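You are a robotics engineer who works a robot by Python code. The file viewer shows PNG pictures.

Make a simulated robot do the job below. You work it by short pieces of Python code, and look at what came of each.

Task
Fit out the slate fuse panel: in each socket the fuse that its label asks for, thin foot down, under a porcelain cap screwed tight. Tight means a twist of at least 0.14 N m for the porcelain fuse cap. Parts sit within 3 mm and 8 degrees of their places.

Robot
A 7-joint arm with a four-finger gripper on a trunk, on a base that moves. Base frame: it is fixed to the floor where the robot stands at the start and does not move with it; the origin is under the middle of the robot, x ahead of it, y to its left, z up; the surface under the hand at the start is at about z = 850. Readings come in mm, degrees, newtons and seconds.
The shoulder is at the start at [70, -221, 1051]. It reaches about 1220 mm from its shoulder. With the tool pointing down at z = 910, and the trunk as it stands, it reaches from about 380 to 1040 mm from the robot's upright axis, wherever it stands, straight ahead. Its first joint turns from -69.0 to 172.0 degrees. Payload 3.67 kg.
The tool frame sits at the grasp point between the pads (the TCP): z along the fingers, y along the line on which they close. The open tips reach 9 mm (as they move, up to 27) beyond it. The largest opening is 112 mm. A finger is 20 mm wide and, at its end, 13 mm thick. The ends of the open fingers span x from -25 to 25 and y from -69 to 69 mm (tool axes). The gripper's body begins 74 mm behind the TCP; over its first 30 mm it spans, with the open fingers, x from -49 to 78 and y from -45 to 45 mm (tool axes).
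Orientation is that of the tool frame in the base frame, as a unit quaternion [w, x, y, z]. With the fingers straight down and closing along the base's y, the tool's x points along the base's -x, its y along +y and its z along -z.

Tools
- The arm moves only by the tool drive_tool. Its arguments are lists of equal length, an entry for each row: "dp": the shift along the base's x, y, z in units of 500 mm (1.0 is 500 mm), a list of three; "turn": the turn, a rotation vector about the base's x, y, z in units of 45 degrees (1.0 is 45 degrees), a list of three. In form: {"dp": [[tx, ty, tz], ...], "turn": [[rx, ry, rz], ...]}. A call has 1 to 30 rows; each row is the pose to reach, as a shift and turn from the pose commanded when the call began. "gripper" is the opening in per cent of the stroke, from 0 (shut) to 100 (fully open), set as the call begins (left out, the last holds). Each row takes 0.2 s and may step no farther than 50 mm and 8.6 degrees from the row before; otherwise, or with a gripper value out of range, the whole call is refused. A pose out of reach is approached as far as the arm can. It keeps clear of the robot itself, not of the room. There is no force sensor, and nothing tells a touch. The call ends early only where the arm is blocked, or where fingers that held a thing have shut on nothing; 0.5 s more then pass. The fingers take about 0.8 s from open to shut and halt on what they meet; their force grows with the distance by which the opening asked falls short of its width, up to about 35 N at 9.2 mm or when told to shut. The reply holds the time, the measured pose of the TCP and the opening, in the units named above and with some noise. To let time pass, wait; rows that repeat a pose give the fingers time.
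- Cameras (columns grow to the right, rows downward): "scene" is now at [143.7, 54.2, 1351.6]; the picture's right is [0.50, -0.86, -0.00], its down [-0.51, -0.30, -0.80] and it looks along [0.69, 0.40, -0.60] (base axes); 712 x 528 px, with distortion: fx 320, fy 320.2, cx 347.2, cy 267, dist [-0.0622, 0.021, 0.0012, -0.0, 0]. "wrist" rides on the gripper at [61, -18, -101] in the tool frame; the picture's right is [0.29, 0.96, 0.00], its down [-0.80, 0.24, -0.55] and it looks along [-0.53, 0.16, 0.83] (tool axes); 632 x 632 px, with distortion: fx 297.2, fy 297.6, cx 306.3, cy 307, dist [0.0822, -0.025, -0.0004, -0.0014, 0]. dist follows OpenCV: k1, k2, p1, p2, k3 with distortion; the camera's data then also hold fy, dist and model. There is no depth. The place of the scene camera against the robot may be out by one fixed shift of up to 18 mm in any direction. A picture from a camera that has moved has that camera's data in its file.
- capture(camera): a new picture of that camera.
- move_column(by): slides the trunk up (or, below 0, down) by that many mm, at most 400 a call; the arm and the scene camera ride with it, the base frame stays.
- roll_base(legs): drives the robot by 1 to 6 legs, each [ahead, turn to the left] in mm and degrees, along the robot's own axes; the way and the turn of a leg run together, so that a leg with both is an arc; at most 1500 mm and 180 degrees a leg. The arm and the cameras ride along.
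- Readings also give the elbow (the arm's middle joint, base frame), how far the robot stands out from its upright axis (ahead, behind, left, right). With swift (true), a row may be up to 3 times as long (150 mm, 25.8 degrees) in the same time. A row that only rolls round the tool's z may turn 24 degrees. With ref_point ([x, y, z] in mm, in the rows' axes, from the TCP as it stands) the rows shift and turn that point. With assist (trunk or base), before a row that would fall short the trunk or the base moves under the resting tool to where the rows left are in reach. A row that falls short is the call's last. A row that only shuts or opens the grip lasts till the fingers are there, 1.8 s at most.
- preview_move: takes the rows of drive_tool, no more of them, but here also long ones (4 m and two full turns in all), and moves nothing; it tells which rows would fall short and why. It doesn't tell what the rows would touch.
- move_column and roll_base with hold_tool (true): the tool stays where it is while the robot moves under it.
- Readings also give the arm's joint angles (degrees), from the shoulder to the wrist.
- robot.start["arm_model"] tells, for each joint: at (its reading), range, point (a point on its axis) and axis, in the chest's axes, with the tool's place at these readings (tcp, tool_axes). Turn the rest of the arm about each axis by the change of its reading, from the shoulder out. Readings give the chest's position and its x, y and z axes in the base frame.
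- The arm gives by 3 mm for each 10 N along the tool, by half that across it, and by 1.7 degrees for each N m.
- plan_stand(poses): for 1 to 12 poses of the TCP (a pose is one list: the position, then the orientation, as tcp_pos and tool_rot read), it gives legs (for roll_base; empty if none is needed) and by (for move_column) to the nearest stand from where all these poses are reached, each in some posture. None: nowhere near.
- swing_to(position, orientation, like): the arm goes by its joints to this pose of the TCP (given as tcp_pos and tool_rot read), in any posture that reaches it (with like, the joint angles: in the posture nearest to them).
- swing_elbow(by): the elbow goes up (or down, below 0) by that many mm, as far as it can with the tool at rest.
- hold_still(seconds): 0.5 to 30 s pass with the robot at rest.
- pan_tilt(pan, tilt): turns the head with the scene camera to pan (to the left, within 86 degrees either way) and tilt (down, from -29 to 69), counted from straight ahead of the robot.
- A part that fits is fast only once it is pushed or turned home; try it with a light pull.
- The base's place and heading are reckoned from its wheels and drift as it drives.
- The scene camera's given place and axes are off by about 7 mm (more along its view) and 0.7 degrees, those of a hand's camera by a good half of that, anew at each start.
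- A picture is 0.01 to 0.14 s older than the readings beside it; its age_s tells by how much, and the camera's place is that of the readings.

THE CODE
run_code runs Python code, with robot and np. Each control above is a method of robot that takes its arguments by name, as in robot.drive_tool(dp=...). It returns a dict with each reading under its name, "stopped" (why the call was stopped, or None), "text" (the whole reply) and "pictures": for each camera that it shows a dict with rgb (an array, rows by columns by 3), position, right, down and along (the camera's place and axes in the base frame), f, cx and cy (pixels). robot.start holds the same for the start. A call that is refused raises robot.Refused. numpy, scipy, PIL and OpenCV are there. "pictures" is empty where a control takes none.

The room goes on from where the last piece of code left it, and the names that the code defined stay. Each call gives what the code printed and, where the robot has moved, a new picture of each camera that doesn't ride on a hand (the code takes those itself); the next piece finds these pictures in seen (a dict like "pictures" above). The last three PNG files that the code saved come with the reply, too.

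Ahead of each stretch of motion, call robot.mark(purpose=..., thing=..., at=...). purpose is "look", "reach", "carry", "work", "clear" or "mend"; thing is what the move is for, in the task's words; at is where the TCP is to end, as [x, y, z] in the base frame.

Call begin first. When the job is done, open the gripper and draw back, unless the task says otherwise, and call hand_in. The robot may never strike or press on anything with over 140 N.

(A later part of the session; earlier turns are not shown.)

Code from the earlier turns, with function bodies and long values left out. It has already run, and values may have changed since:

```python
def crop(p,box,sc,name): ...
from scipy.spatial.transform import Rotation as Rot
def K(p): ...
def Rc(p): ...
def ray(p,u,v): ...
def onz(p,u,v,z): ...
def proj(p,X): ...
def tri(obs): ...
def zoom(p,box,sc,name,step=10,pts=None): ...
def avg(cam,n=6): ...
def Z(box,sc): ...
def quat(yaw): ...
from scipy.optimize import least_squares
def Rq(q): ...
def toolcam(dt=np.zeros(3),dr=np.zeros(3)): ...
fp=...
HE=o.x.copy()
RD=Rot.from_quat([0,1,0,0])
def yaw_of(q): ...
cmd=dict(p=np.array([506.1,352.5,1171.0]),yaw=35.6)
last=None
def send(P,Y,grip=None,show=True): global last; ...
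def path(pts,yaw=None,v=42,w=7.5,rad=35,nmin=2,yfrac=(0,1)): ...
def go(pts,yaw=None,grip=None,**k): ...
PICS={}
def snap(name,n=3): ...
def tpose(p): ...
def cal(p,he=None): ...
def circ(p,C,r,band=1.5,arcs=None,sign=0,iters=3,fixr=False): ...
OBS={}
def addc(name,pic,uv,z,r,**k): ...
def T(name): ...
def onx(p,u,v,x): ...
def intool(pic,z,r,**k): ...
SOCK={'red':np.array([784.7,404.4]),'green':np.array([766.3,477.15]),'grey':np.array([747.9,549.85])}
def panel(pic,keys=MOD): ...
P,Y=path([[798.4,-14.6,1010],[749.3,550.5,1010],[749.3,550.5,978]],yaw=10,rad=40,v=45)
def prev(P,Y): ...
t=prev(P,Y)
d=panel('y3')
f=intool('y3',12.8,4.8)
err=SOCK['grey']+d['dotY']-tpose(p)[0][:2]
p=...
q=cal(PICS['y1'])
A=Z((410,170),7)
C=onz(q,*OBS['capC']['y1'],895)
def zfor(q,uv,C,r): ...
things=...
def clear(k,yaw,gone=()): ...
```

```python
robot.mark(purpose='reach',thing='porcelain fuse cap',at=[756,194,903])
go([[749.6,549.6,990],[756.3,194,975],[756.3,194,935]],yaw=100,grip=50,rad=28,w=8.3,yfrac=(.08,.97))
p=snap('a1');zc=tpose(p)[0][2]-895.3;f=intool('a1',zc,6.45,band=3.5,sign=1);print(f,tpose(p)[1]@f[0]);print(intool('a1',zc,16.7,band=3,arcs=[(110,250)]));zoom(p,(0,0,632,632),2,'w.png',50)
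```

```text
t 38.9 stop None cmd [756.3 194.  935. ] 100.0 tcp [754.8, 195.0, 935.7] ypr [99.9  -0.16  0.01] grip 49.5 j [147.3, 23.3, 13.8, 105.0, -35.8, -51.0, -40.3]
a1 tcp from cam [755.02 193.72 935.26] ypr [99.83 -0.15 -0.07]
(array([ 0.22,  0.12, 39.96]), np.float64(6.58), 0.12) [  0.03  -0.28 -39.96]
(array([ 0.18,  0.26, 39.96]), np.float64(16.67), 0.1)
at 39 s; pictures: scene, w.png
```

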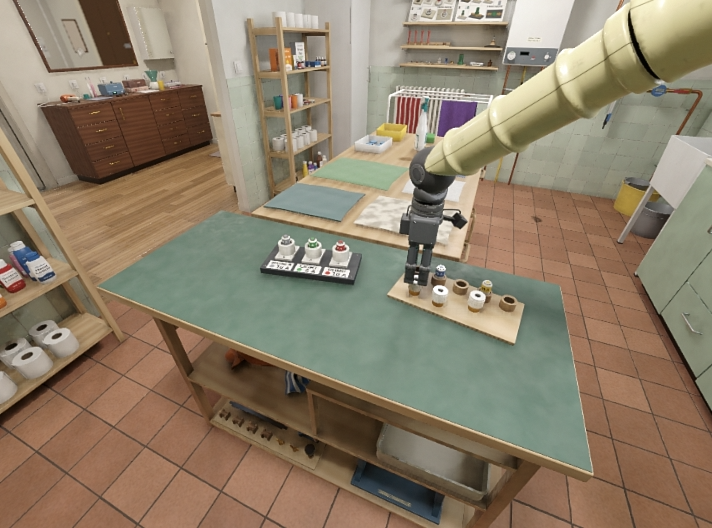

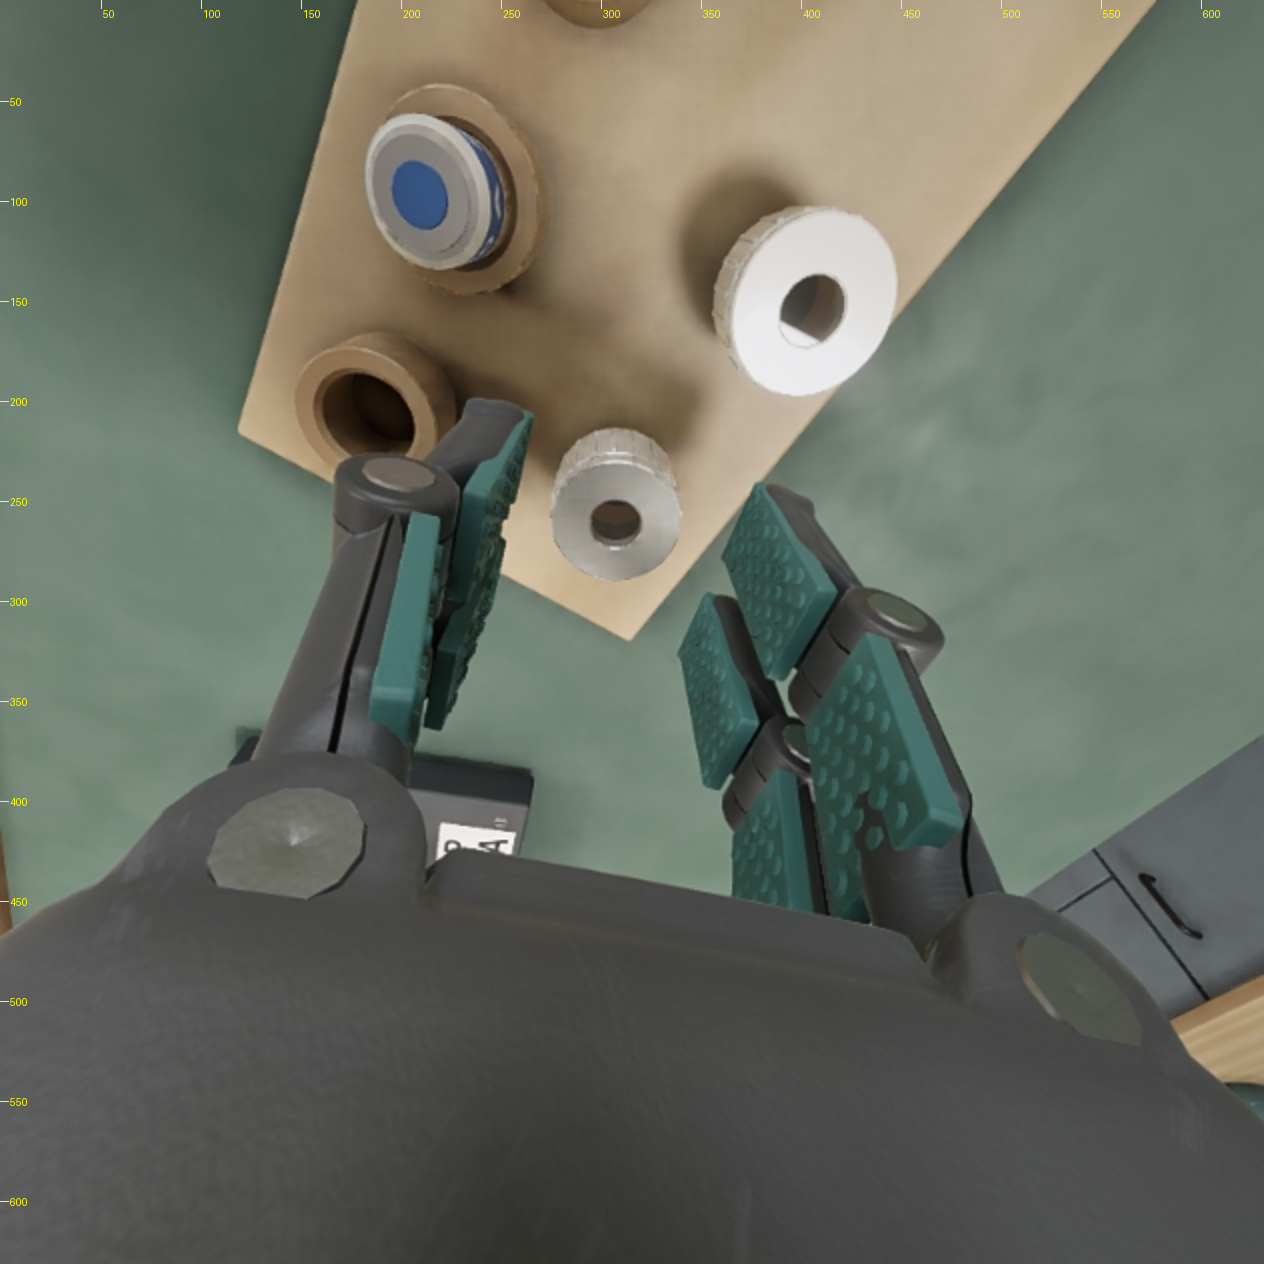

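```python
go([[756.3,193.8,903]],v=18)
send([cmd['p']],[100],grip=29)
p=snap('a2');zc=tpose(p)[0][2]-895.3;print(intool('a2',zc,6.45,band=2.5,sign=1),intool('a2',zc,16.7,band=2,arcs=[(130,230)]));zoom(p,(200,150,440,400),4,'w.png',50)
def prevs(L): 
    P=[l[:3] for l in L];Y=[l[3] for l in L];return prev(P,Y)
for y in [195,210,225]:
    print(y,prevs([[756,194,995,100],[750,550,995,y],[750,550,942,y]]+[[750,550,940,a] for a in [120,30,-60,-100,-120,-140]]))
```

```text
t 39.7 stop None cmd [756.3 193.8 903. ] 100.0 tcp [755.1, 193.4, 903.4] ypr [99.9  -0.16  0.01] grip 49.5 j [145.0, 22.8, 13.1, 105.6, -36.6, -47.8, -39.8]
t 40.3 stop None cmd [756.3 193.8 903. ] 100.0 tcp [754.4, 194.8, 904.3] ypr [99.9  -0.16  0.01] grip 32.2 j [145.1, 22.8, 13.1, 105.7, -36.6, -47.8, -39.7]
a2 tcp from cam [754.54 192.49 902.69] ypr [99.77 -0.13 -0.04]
(array([1.11, 0.05, 7.4 ]), np.float64(6.47), 0.13) (array([0.62, 0.04, 7.4 ]), np.float64(16.25), 0.02)
195 would fall short: row 9 (row 9: the arm would meet the robot's body; short by 0.0 mm and 13.0 degrees; another posture of the arm reaches the last pose; with assist the robot looks for a place from which the rows are in reach)
210 would fall short: row 9 (row 9: the arm would meet the robot's body; short by 0.0 mm and 12.0 degrees; another posture of the arm reaches the last pose; with assist the robot looks for a place from which the rows are in reach)
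225 would fall short: row 9 (row 9: the arm would meet the robot's body; short by 0.0 mm and 12.0 degrees; another posture of the arm reaches the last pose; with assist the robot looks for a place from which the rows are in reach)
at 40 s; pictures: scene, w.png
```

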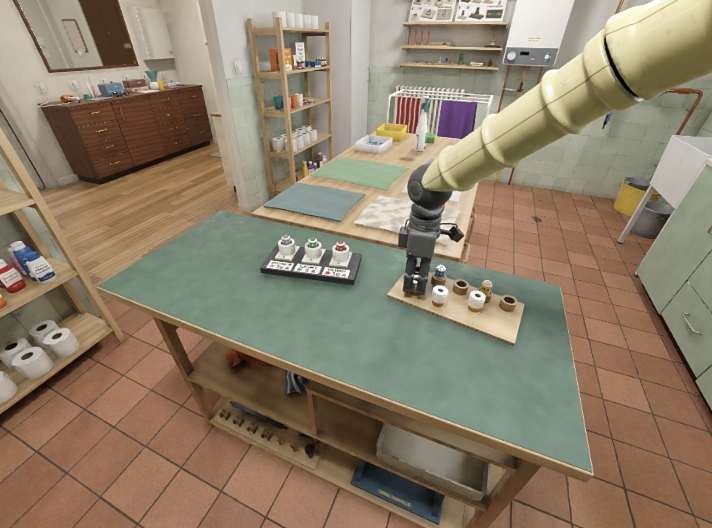

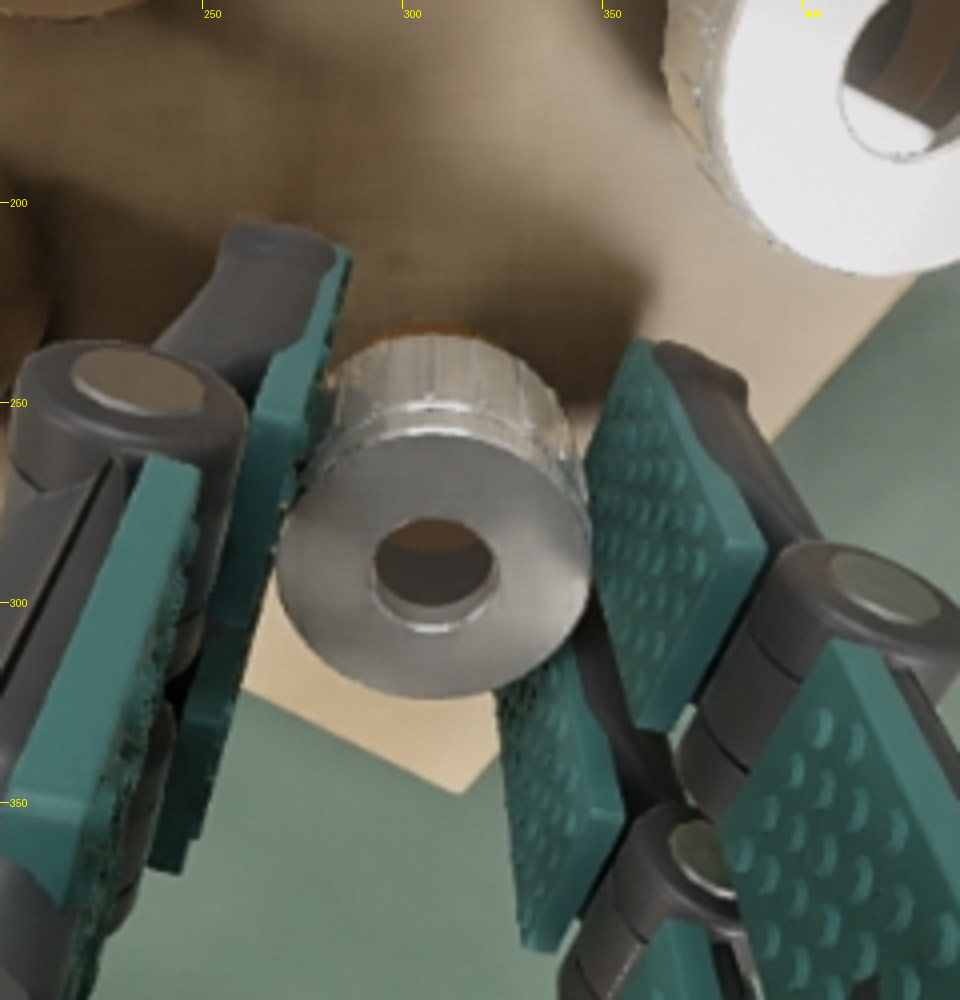

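```python
robot.mark(purpose='carry',thing='porcelain fuse cap',at=[749,550,942])
go([[756.3,193.8,1000],[749.4,550,1000],[749.4,550,982]],yaw=205,rad=35,w=8.3,yfrac=(.06,.98))
p=snap('a3');print(panel('a3'));zoom(p,(0,0,632,632),2,'w.png',50)
```

```text
t 44.7 stop None cmd [749.4 550.  982. ] 205.0 tcp [747.6, 550.4, 982.4] ypr [-155.04    0.14    0.09] grip 32.2 j [119.6, 6.4, 48.1, 60.1, -44.5, -77.1, -132.4]
a3 tcp from cam [746.41 549.13 982.05] ypr [-155.11    0.13    0.07]
{}
at 45 s; pictures: scene, w.png
```

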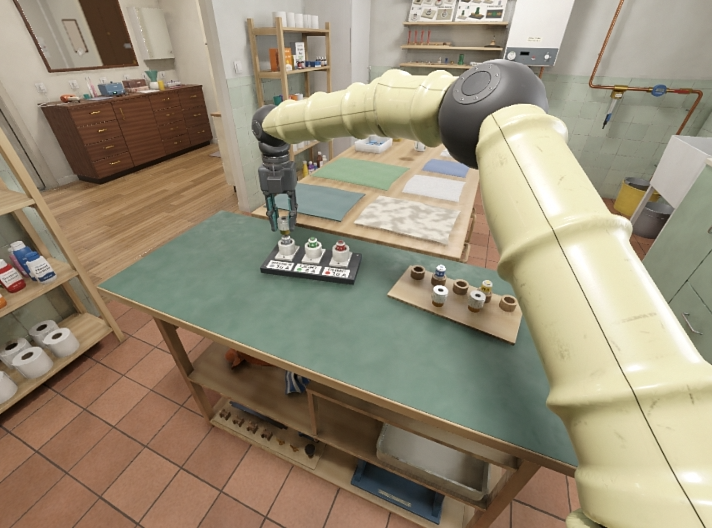

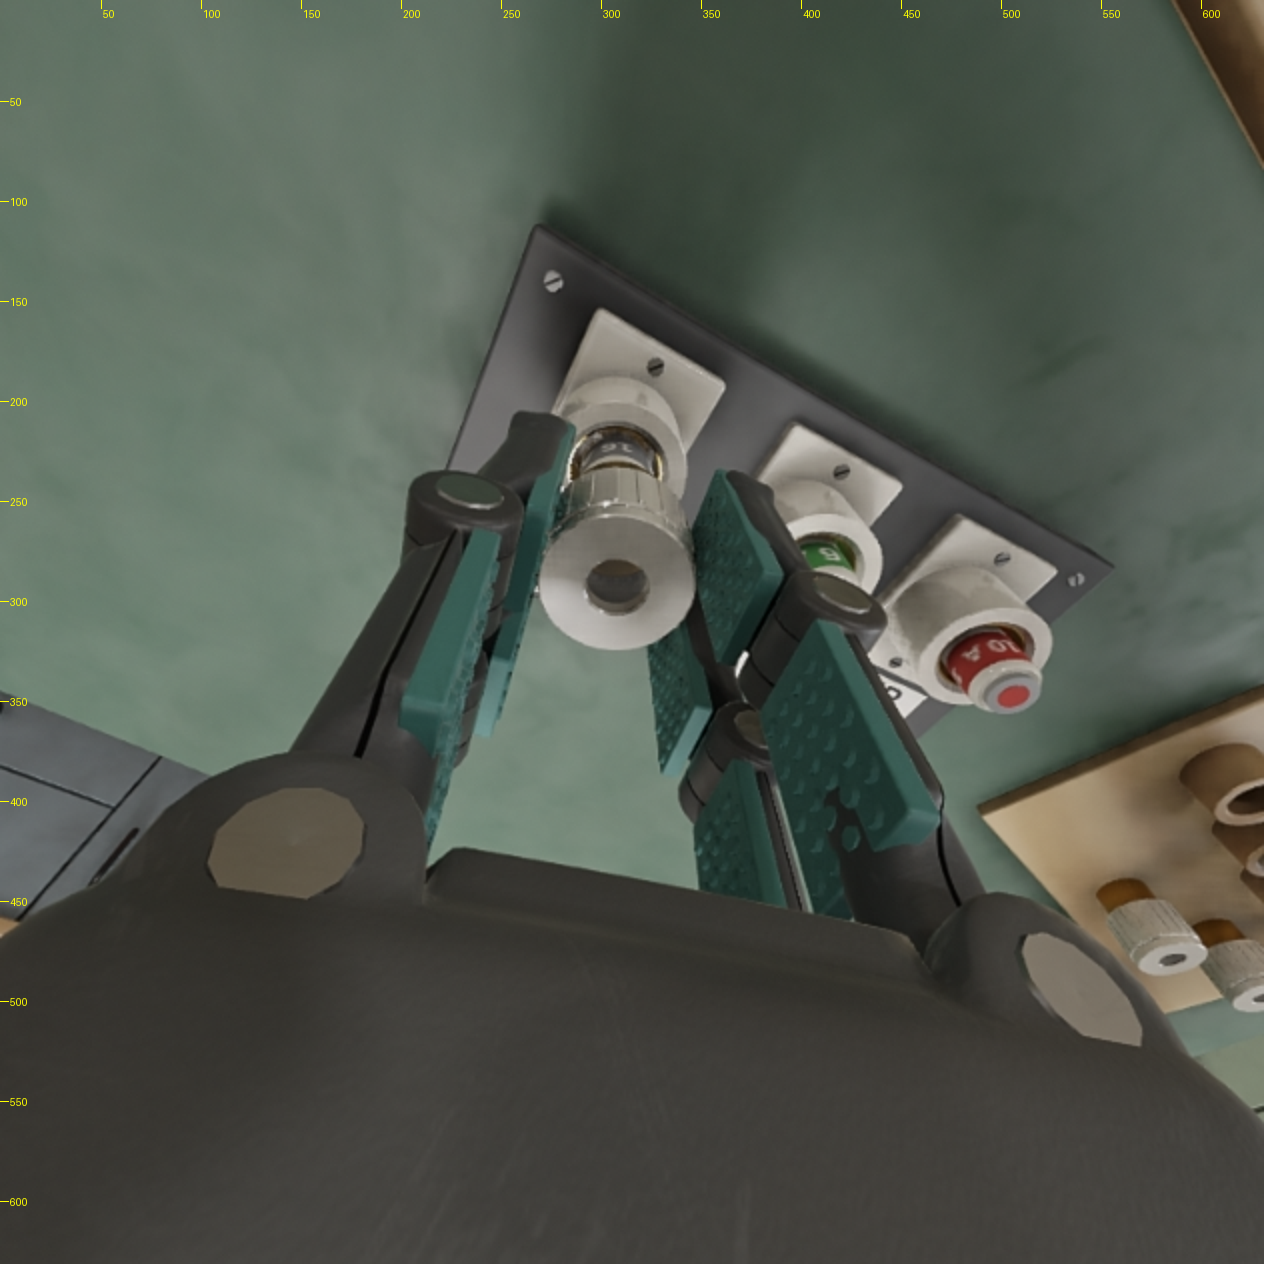

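```python
def model(m):
    # m: cx,cy,theta,pitch,scr_d,scr_z,dot_n,dot_t,dot_z,rim_z,cn1,cn2,ct,cz
    c=m[:2];th=np.radians(m[2]);n=np.array([np.cos(th),np.sin(th)]);t=np.array([-n[1],n[0]]);F={}
    for i,k in zip((-1,0,1),'RGY'):
        s=c+i*m[3]*t
        F['f'+k]=np.r_[s-m[4]*n,m[5]];F['b'+k]=np.r_[s+m[4]*n,m[5]];F['d'+k]=np.r_[s+m[6]*n+m[7]*t,m[8]];F['s'+k]=np.r_[s,m[9]]
    for k,a,b in [('c1',m[10],-1),('c2',m[10],1),('c3',m[11],-1),('c4',m[11],1)]: F[k]=np.r_[c+a*n+b*m[12]*t,m[13]]
    return F
q=cal(PICS['g2']);th=np.radians(14.2);n_=np.array([np.cos(th),np.sin(th)]);t_=np.array([-n_[1],n_[0]])
for uv in [(114.5,46),(136,230),(510.5,155)]:
    d=onz(q,*uv,870.5)[:2]-[765.8,477.1];print(d@n_,d@t_)
d1=onz(q,114.5,46,870.5)[:2]-[765.8,477.1];d2=onz(q,136,230,870.5)[:2]-[765.8,477.1]
M=np.array([765.5,476.7,14.2,75,28.5,877.7,-63.2,20.3,869.7,904.8,d1@n_,d2@n_,abs(d1@t_),870.5])
RAD={'f':2.9,'b':2.9,'c':2.9,'d':6.55,'s':14.3}
DET={}
def detect(pic):
    q=cal(PICS[pic]);out={}
    for k,X in model(M).items():
        if k[0]=='s' and not ((k=='sG' and pic in('r4','r5')) or (k=='sY' and pic in('r4','g2','g3'))): continue
        if (X-q['position'])@q['along']<30: continue
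        uv=proj(q,X)[0]
        if uv.min()<8 or uv.max()>624 or uv[1]>430: continue
        try:
            C,r,e,E=circ(q,X,RAD[k[0]],band=2.3,fixr=True,sign=-1 if k[0]=='c' else 1)
            C,r,e,E=circ(q,C,RAD[k[0]],band=1.,sign=-1 if k[0]=='c' else 1,iters=2)
        except Exception: continue
        if len(E)>=62 and e<.13 and abs(r-RAD[k[0]])<.3 and np.linalg.norm(C-X)<3: out[k]=proj(q,C)[0]
    DET[pic]=out;return list(out)
names=['r4','r5','r7','g2','g3','g4','y2','y3','y4','a3']
for n in names: print(n,detect(n))
def posed(pic,d,he):
    t,Rt=tpose(PICS[pic]);t=t+d[:3];Rt=Rot.from_rotvec(d[3:],degrees=True).as_matrix()@Rt
    c=toolcam(he[:3],he[3:]);q=dict(PICS[pic]);q['position']=t+Rt@c['position'];q['right'],q['down'],q['along']=(Rt@Rc(c)).T;return q,t,Rt
SD=np.array([.7,.7,.7,.1,.1,.1])
def res(x):
    he=x[:6];F=model(x[6:20]);R=[(proj(toolcam(he[:3],he[3:]),[a for a,b in fp])-[b for a,b in fp]).ravel()/1.0,he[3:]/.4]
    for i,n in enumerate(names):
        d=x[20+6*i:26+6*i];q=posed(n,d,he)[0];R.append(d/SD)
        if DET[n]:R.append((proj(q,[F[k] for k in DET[n]])-list(DET[n].values())).ravel()/.25)
    return np.concatenate(R)
o=least_squares(res,np.r_[HE,M,np.zeros(6*len(names))],loss='soft_l1')
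print(o.x[:6],o.x[6:20],np.sqrt(np.mean(o.fun**2)))
for i,n in enumerate(names):
    t=posed(n,o.x[20+6*i:26+6*i],o.x[:6])[1];print(n,t,'minus cmd',t-PICS[n]['cmd'][0],'to socket',(model(o.x[6:20])['s'+{'r':'R','g':'G'}.get(n[0],'Y')]-t)[:2])
print(intool('a3',8.3,6.5,band=1.5,sign=1),intool('a3',8.3,16.7,band=1,arcs=[(130,230),(-50,50)]))
```

```text
-65.27376989199173 -113.92505540415429
32.50027819158222 -114.35965383628371
-64.70598774639232 113.99665732554342
r4 ['fR', 'dR', 'fG', 'dG', 'sG', 'fY', 'dY', 'sY']
r5 ['fR', 'dR', 'fG', 'dG', 'sG', 'fY', 'bY']
r7 ['fR', 'dR', 'fG', 'dG', 'fY']
g2 ['fR', 'dR', 'fG', 'dG', 'fY', 'dY', 'sY']
g3 ['fR', 'dR', 'fG', 'dG', 'fY', 'dY', 'sY', 'c1']
g4 ['fR', 'dR', 'fG', 'dG', 'fY', 'dY', 'c1', 'c2']
y2 ['fR', 'bR', 'dR', 'fG', 'dG', 'fY', 'dY']
y3 ['fG', 'dG', 'fY', 'dY']
y4 ['bR', 'fG', 'dG', 'fY', 'dY']
a3 ['fR', 'bR', 'bG', 'bY', 'c4']
[ 1.58 -0.41  0.66  0.38 -0.04 -0.01] [765.24 476.13  14.16  74.89  27.91 878.06 -63.03  20.45 869.97 905.52
 -64.72  33.   113.71 870.39] 0.39710047743964966
r4 [ 780.43  405.24 1000.94] minus cmd [-2.77 -0.56  0.94] to socket [ 3.13 -1.73]
r5 [785.24 403.54 941.77] minus cmd [-1.36 -1.46  1.27] to socket [-1.68 -0.03]
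r7 [784.43 403.81 939.74] minus cmd [-1.17 -1.19  1.24] to socket [-0.87 -0.3 ]
g2 [764.1  476.99 978.11] minus cmd [-2.7  -1.01  0.11] to socket [ 1.14 -0.86]
g3 [765.83 476.4  939.31] minus cmd [-2.07 -1.5   0.51] to socket [-0.59 -0.27]
g4 [766.14 476.31 938.93] minus cmd [-1.76 -1.59  0.13] to socket [-0.9  -0.18]
y2 [746.29 550.15 978.53] minus cmd [-3.01 -0.35  0.53] to socket [ 0.63 -1.41]
y3 [747.43 548.65 939.15] minus cmd [-2.17 -0.95  0.65] to socket [-0.51  0.1 ]
y4 [748.49 548.06 939.32] minus cmd [-1.11 -1.54  0.82] to socket [-1.57  0.68]
a3 [747.11 548.63 982.15] minus cmd [-2.29 -1.37  0.15] to socket [-0.19  0.11]
(array([0.23, 0.47, 8.3 ]), np.float64(6.81), 0.14) (array([0.12, 0.29, 8.3 ]), np.float64(16.43), 0.05)
at 45 s; pictures: none, as the robot has not moved
```

```python
HE=o.x[:6].copy();M=o.x[6:20].copy();F=model(M)
def locate(pic,k):
    ks=detect(pic)
    def f(d):
        R=[d/SD]
        if ks:R.append((proj(posed(pic,d,HE)[0],[F[j] for j in ks])-list(DET[pic].values())).ravel()/.25)
        return np.concatenate(R)
    oo=least_squares(f,np.zeros(6),loss='soft_l1');q,t,Rt=posed(pic,oo.x,HE)
    e=(Rot.from_matrix(Rt)*RD.inv()).as_euler('zyx',degrees=True);e[0]=(e[0]-PICS[pic]['cmd'][1]+180)%360-180
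    print('  ',pic,len(ks),'pts: tcp',t,'minus cmd',t-PICS[pic]['cmd'][0],'to socket',(F['s'+k]-t)[:2],'ang',e);return q,t
def capin(pic): 
    a=intool(pic,8.3,16.45,band=2,arcs=[(130,230)],fixr=True);print('   cap in tool',a)
capin('a2');capin('a3')
go([[749.2,550.1,945]],v=12)
p=snap('a4');locate('a4','Y');capin('a4');zoom(p,(200,130,520,400),4,'w.png',50)
s=avg('scene',3);zoom(s,(250,200,370,290),9,'a.png')
```

```text
cap in tool (array([0.21, 0.36, 8.3 ]), 16.45, 0.01)
   cap in tool (array([0.17, 0.44, 8.3 ]), 16.45, 0.09)
t 45.9 stop None cmd [749.2 550.1 945. ] 205.0 tcp [747.1, 550.5, 948.2] ypr [-155.18    0.16    0.2 ] grip 31.6 j [117.7, 6.7, 48.1, 61.4, -45.9, -74.7, -131.4]
a4 tcp from cam [746.73 550.5  948.58] ypr [-155.24    0.13    0.17]
   a4 5 pts: tcp [747.27 548.64 948.7 ] minus cmd [-1.93 -1.46  3.7 ] to socket [-0.35  0.1 ] ang [-0.17  0.15  0.22]
   cap in tool (array([-2.43,  0.42,  8.3 ]), 16.45, 0.14)
at 46 s; pictures: scene, w.png, a.png
```

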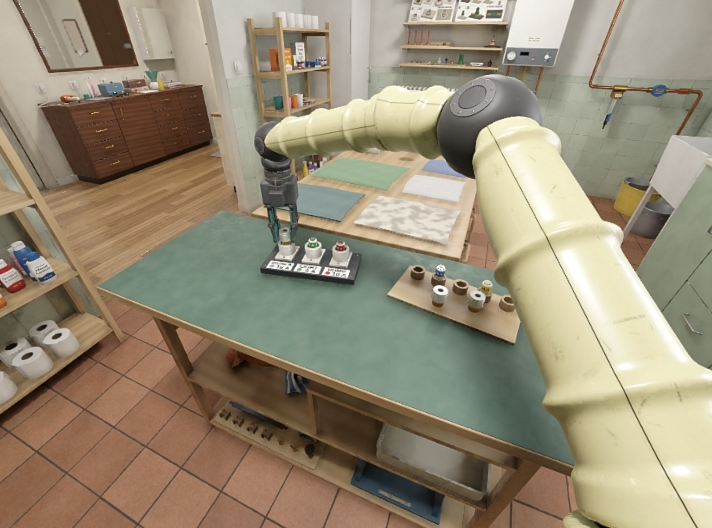

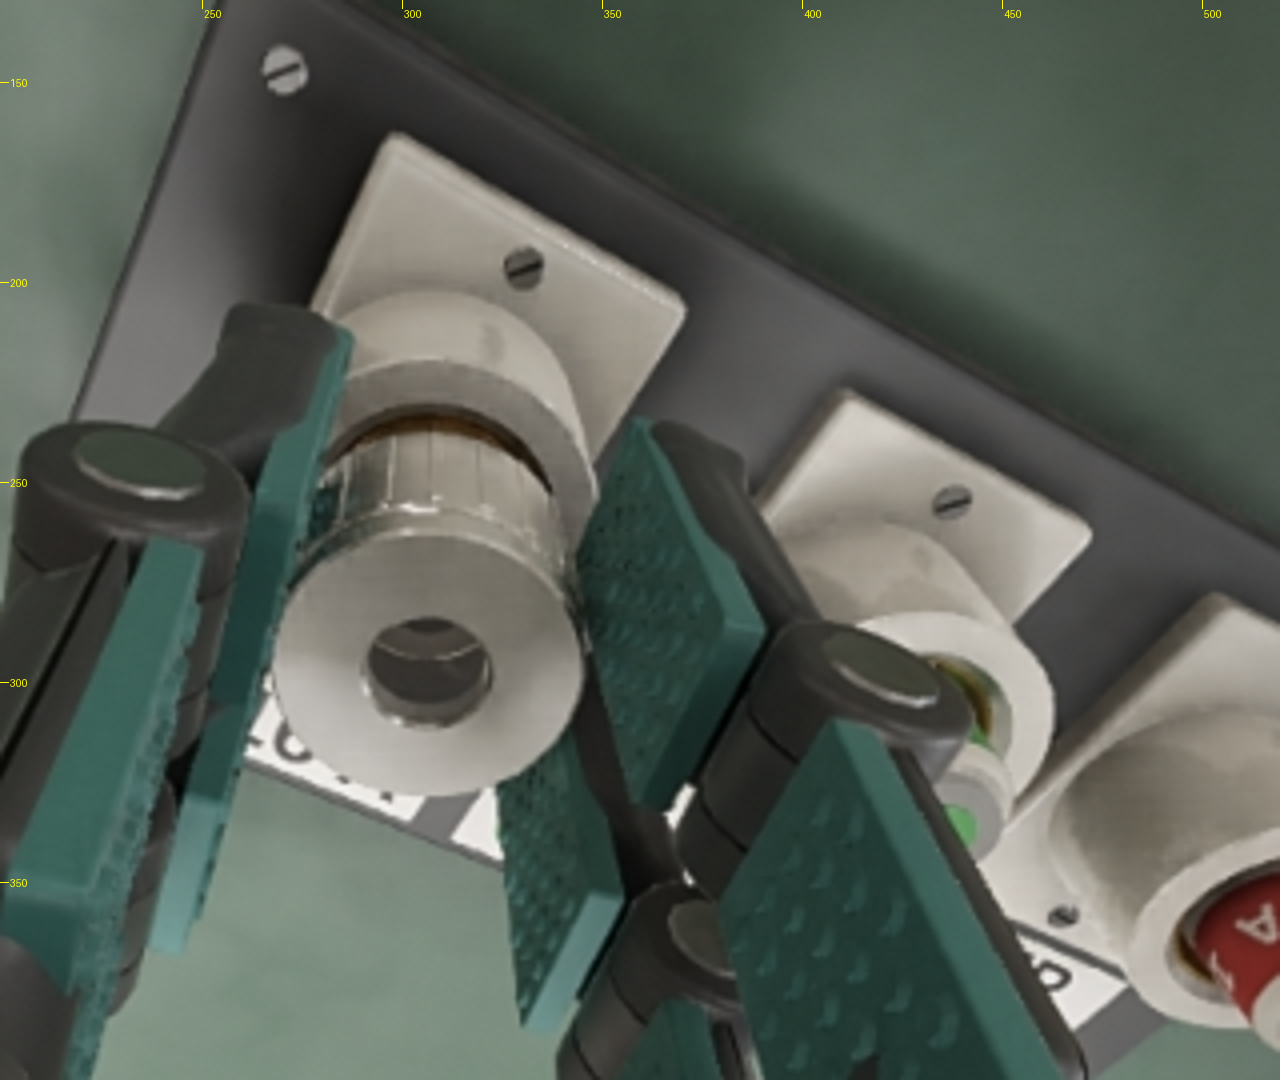

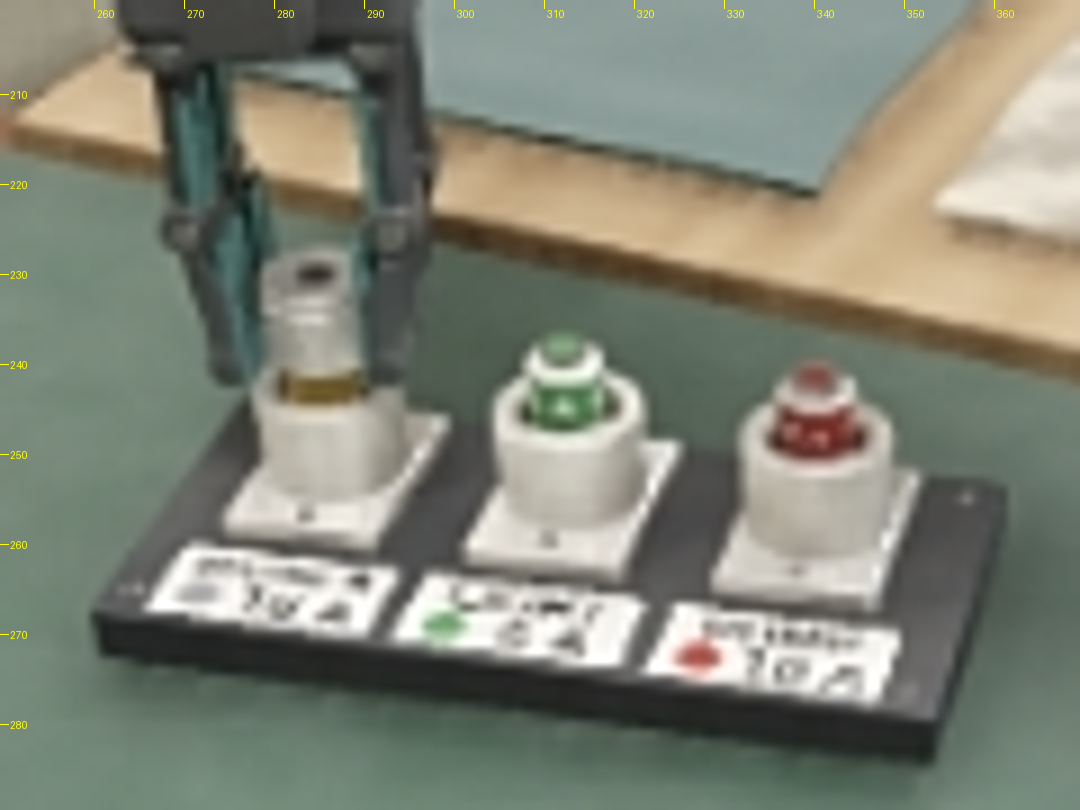

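```python
q,t=locate('a4','Y')
for pic,z in [('a2',8.3),('a3',8.3),('a4',4)]:
    print(pic,'top',intool(pic,z,16.45,band=.9,arcs=[(120,250),(-50,60)]),'win',intool(pic,z,6.5,band=1,sign=1,arcs=[(-100,100)]))
    print('   shoulder',intool(pic,z+4.3,17.4,band=1,arcs=[(-50,30)],fixr=True,sign=-1),'bottom',intool(pic,z+23.2,17.4,band=1.5,arcs=[(-50,30)],fixr=True))
print(F['sY'],circ(q,np.r_[F['sY'][:2],907.5],21.9,band=1,arcs=[(-20,80)],fixr=True)[:3])
zoom(PICS['a4'],(255,195,365,335),9,'w.png');zoom(PICS['a3'],(255,195,365,335),9,'a.png');zoom(PICS['r5'],(400,240,510,335),11,'b.png')
```

```text
a4 5 pts: tcp [747.27 548.64 948.7 ] minus cmd [-1.93 -1.46  3.7 ] to socket [-0.35  0.1 ] ang [-0.17  0.15  0.22]
a2 top (array([0.15, 0.38, 8.3 ]), np.float64(16.41), 0.05) win (array([0.59, 0.38, 8.3 ]), np.float64(6.56), 0.07)
   shoulder (array([ 0.99,  1.  , 12.6 ]), 17.4, 0.21) bottom (array([ 0.87,  0.25, 31.5 ]), 17.4, 0.05)
a3 top (array([0.16, 0.44, 8.3 ]), np.float64(16.44), 0.09) win (array([0.31, 0.53, 8.3 ]), np.float64(6.78), 0.06)
   shoulder (array([ 0.81,  0.2 , 12.6 ]), 17.4, 0.09) bottom (array([ 1.98, -0.36, 31.5 ]), 17.4, 0.24)
a4 top (array([ 0.23, -0.4 ,  4.  ]), np.float64(15.93), 0.13) win (array([ 0.38, -0.13,  4.  ]), np.float64(6.72), 0.09)
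   shoulder (array([ 0.22, -0.33,  8.3 ]), 17.4, 0.14) bottom (array([ 0.2 , -0.23, 27.2 ]), 17.4, 0.05)
[746.92 548.74 905.52] (array([746.45, 548.39, 907.5 ]), 21.9, 0.1)
at 46 s; pictures: w.png, a.png, b.png
```

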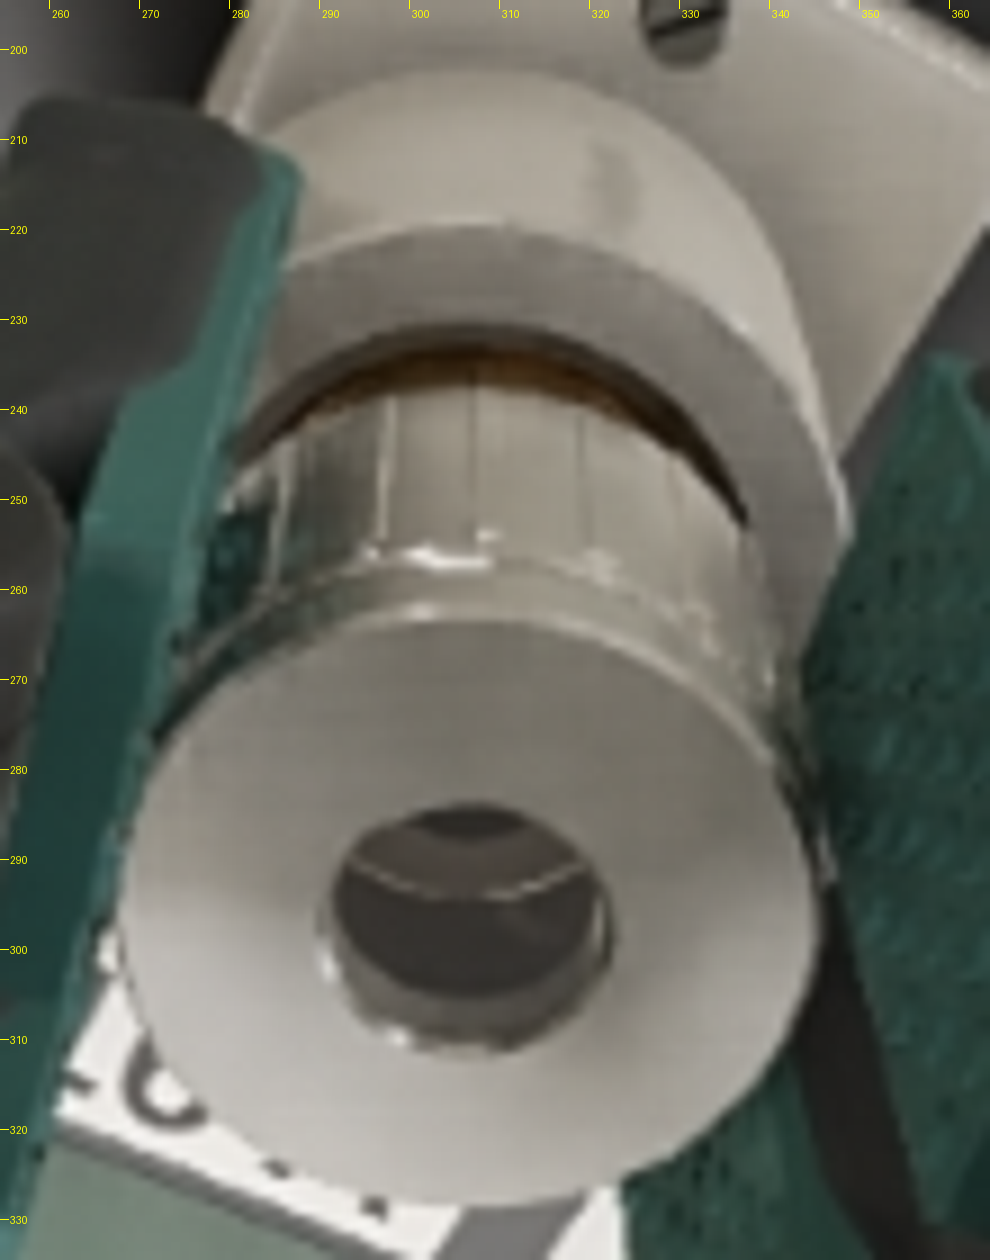

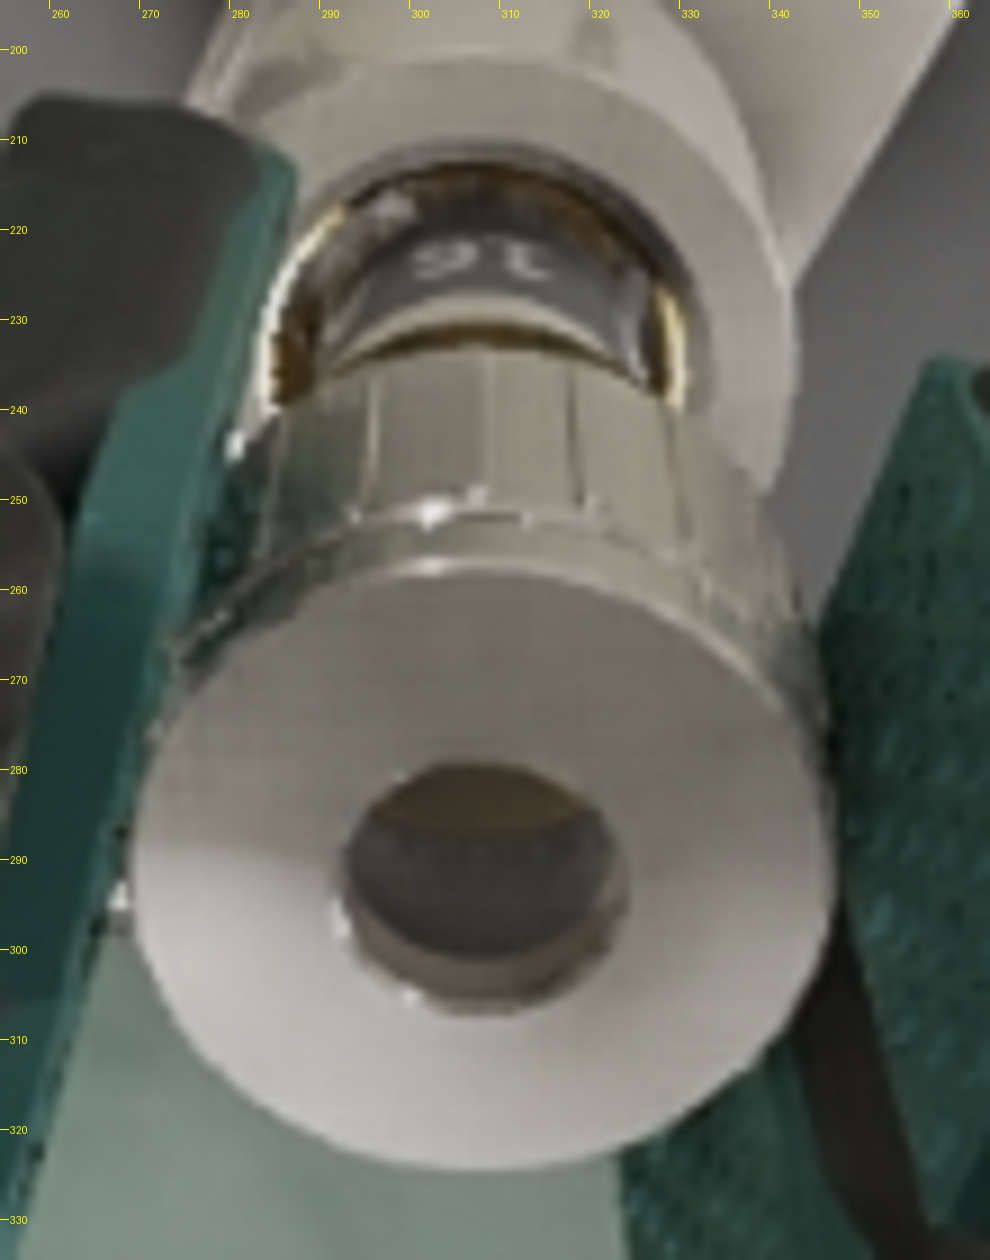

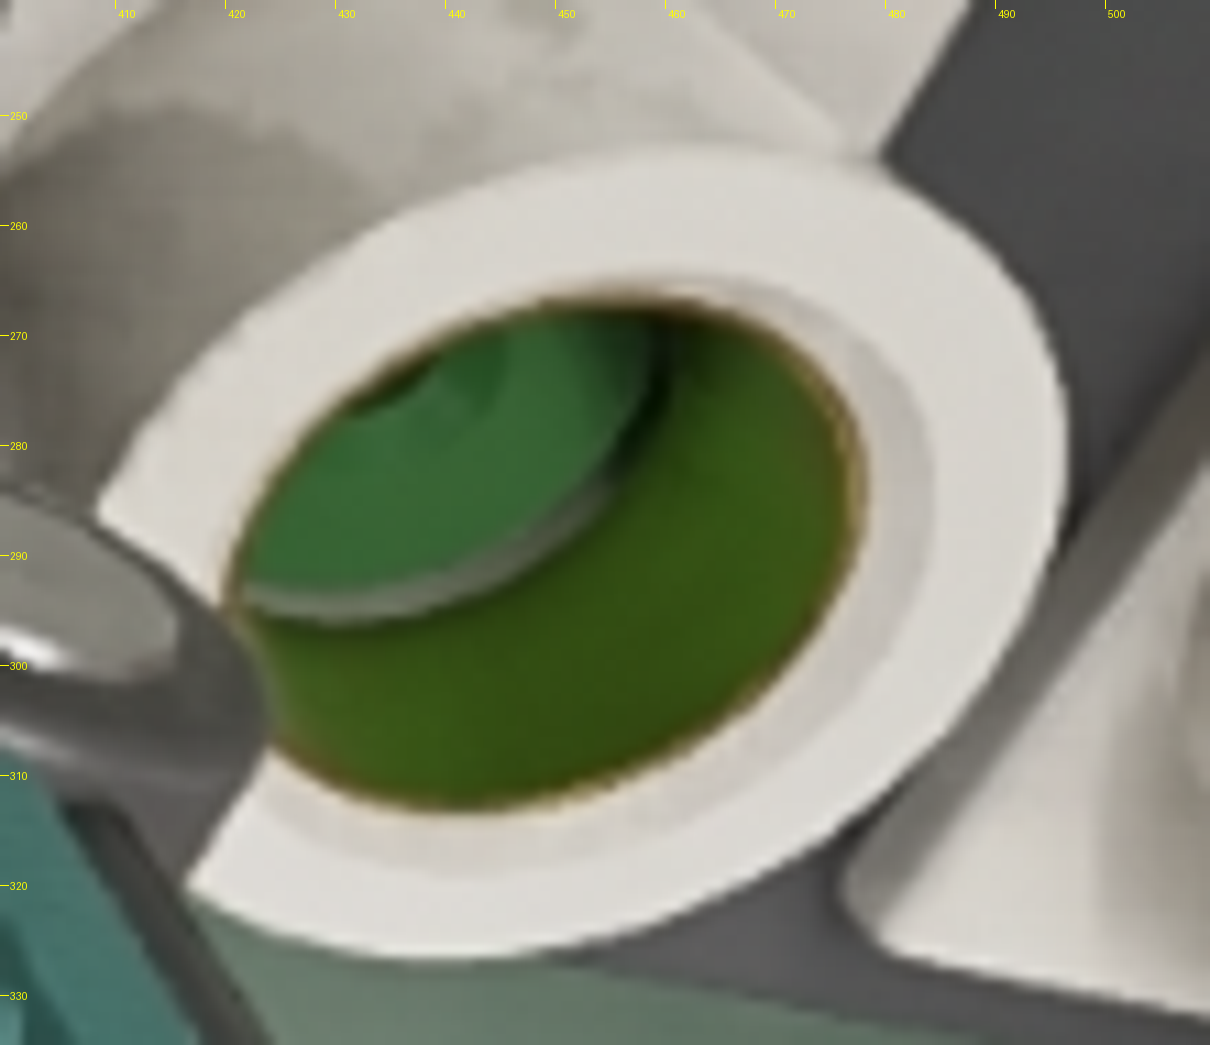

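```python
def ex(y): return np.array([-np.cos(np.radians(y)),-np.sin(np.radians(y)),0])
def twist(deg,dz=0,dxy=(0,0),ecc=0,step=20,grip=None):
    n=int(np.ceil(abs(deg)/step));s=np.arange(1,n+1)/n
    Y=cmd['yaw']-deg*s
    P=[cmd['p']+ecc*(ex(cmd['yaw'])-ex(y))+k*np.r_[dxy,dz] for y,k in zip(Y,s)]
    return send(P,Y,grip)
robot.mark(purpose='work',thing='porcelain fuse cap',at=[749,550,942])
try: twist(72,ecc=-.7,step=18)
except robot.Refused as e:
    print('refused',e); twist(72,ecc=-.7,step=8.3)
def captop(pic):
    C,r,e=intool(pic,8,16.4,band=2,arcs=[(130,230)],fixr=True)
    q=toolcam(HE[:3],HE[3:]);q['rgb']=PICS[pic]['rgb'];C,r,e,E=circ(q,C,16.4,band=.9,arcs=[(120,250),(-50,60)])
    X=q['position']+(C-q['position'])*16.43/r;print('   cap top in tool',X,'raw',C,r,e);return X
p=snap('a5');locate('a5','Y');captop('a4');captop('a5');zoom(p,(150,100,520,400),3,'w.png',50);zoom(p,(255,195,365,335),9,'b.png')
s=avg('scene',3);zoom(s,(250,200,370,290),9,'a.png')
```

```text
t 47.1 stop None cmd [749.04 549.29 945.  ] 133.0 tcp [746.0, 550.2, 947.4] ypr [132.97  -0.24   0.27] grip 31.6 j [122.4, 1.9, 35.8, 61.9, -32.9, -69.6, -65.2]
a5 tcp from cam [747.85 548.27 946.12] ypr [133.01  -0.24   0.25]
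   a5 3 pts: tcp [747.01 548.5  946.8 ] minus cmd [-2.03 -0.8   1.8 ] to socket [-0.09  0.25] ang [ 0.02 -0.21  0.26]
   cap top in tool [-1.73  0.17  7.28] raw [-2.16  0.29  8.  ] 16.54 0.13
   cap top in tool [-1.57  0.04  6.38] raw [-2.55  0.32  8.  ] 16.68 0.09
at 47 s; pictures: scene, w.png, b.png, a.png
```

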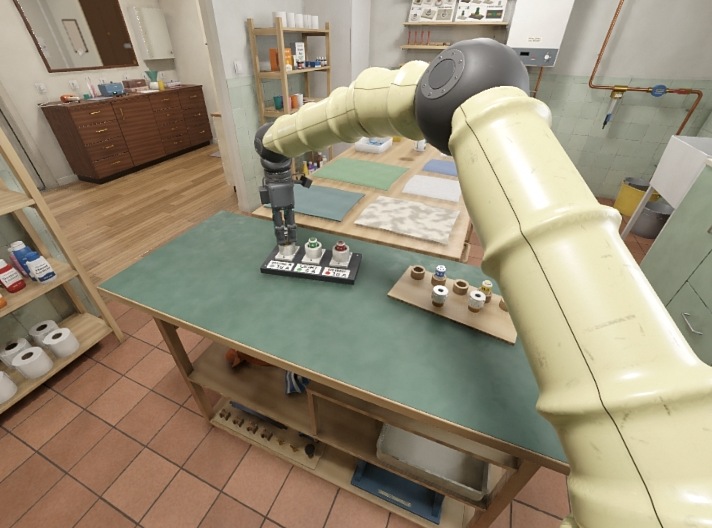

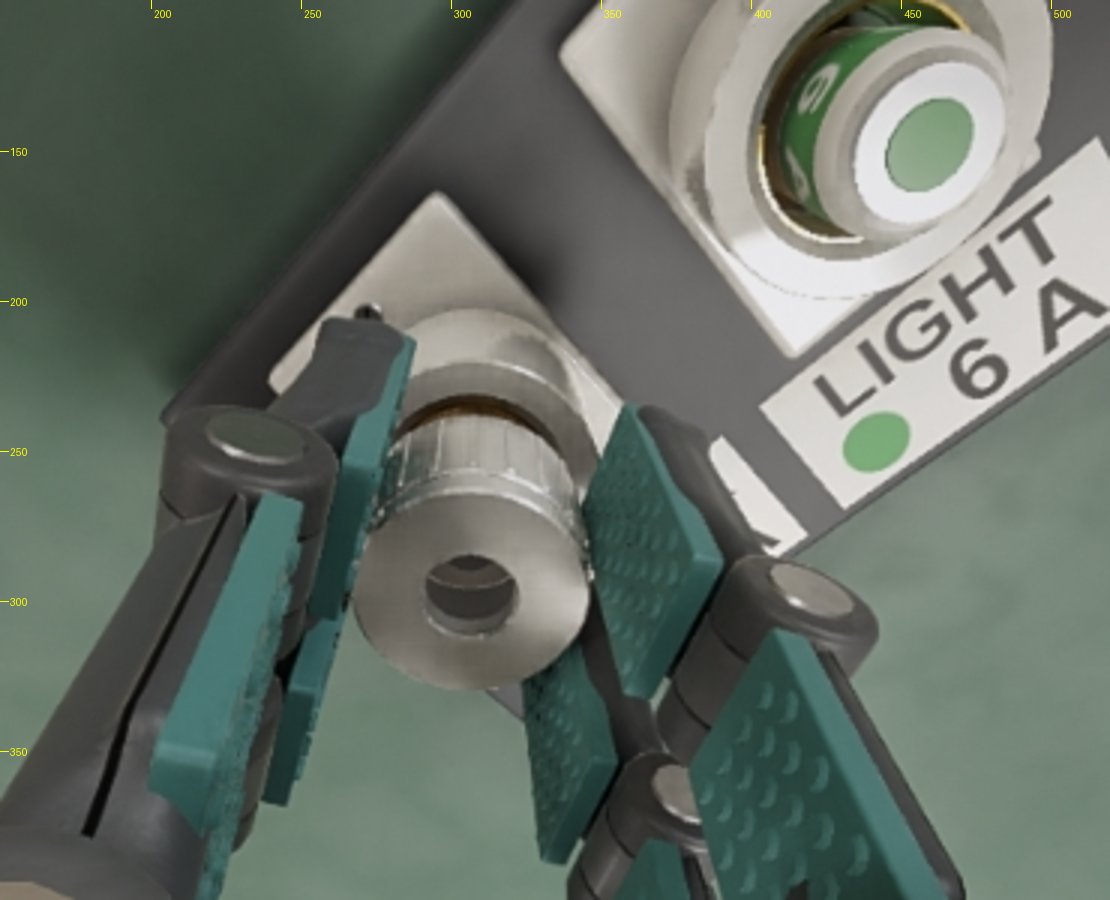

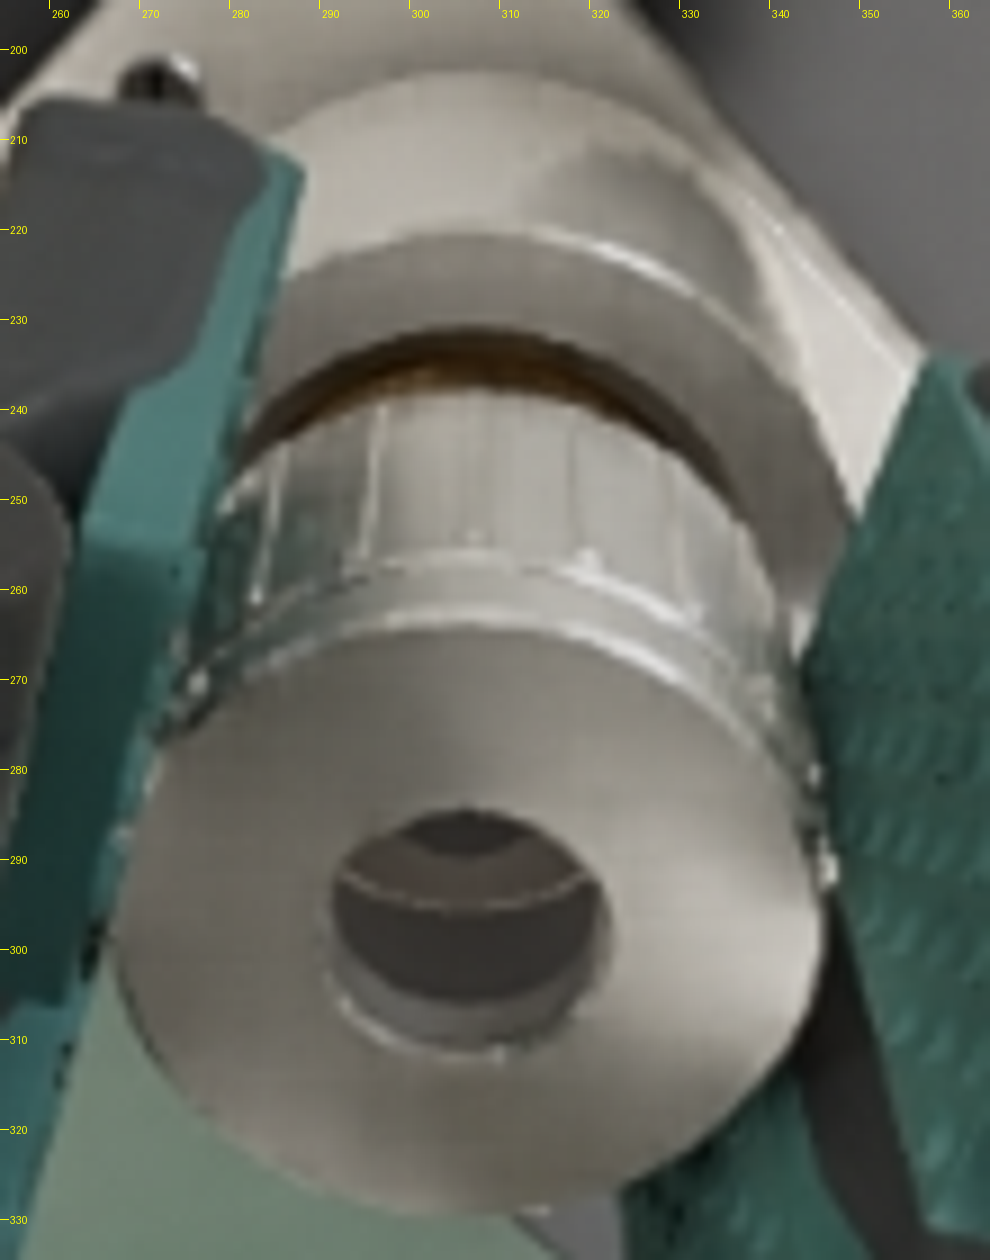

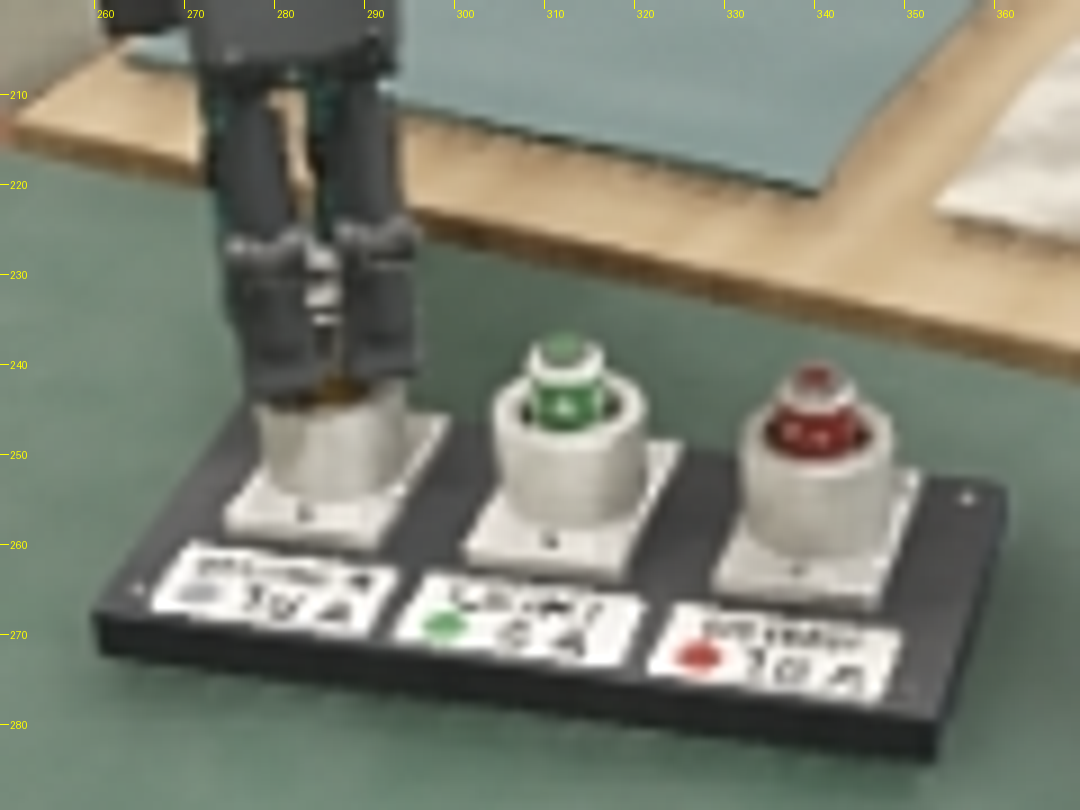

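```python
print(prevs([[749,550,942,a] for a in [60,-20,-100,-110,-120]]))
twist(248,dz=-4.3,ecc=-.7,step=20,grip=26)
p=snap('a6');locate('a6','Y');captop('a6');zoom(p,(150,100,520,400),3,'w.png',50);zoom(p,(255,195,365,335),9,'b.png')
s=avg('scene',3);zoom(s,(250,200,370,290),9,'a.png')
```

```text
every row is in reach
t 50.1 stop None cmd [748.86 550.44 940.7 ] -115.0 tcp [747.2, 550.4, 943.8] ypr [-114.91   -0.35    0.09] grip 31.4 j [128.4, -17.5, -0.1, 61.8, 11.8, -65.5, 159.4]
a6 tcp from cam [745.21 550.35 944.18] ypr [-114.9    -0.1     0.09]
   a6 5 pts: tcp [747.   548.73 944.01] minus cmd [-1.86 -1.7   3.31] to socket [-0.08  0.01] ang [ 0.17 -0.15  0.05]
   cap top in tool [-1.65  0.47  6.25] raw [-2.71  0.78  8.  ] 16.7 0.09
at 50 s; pictures: scene, w.png, b.png, a.png
```

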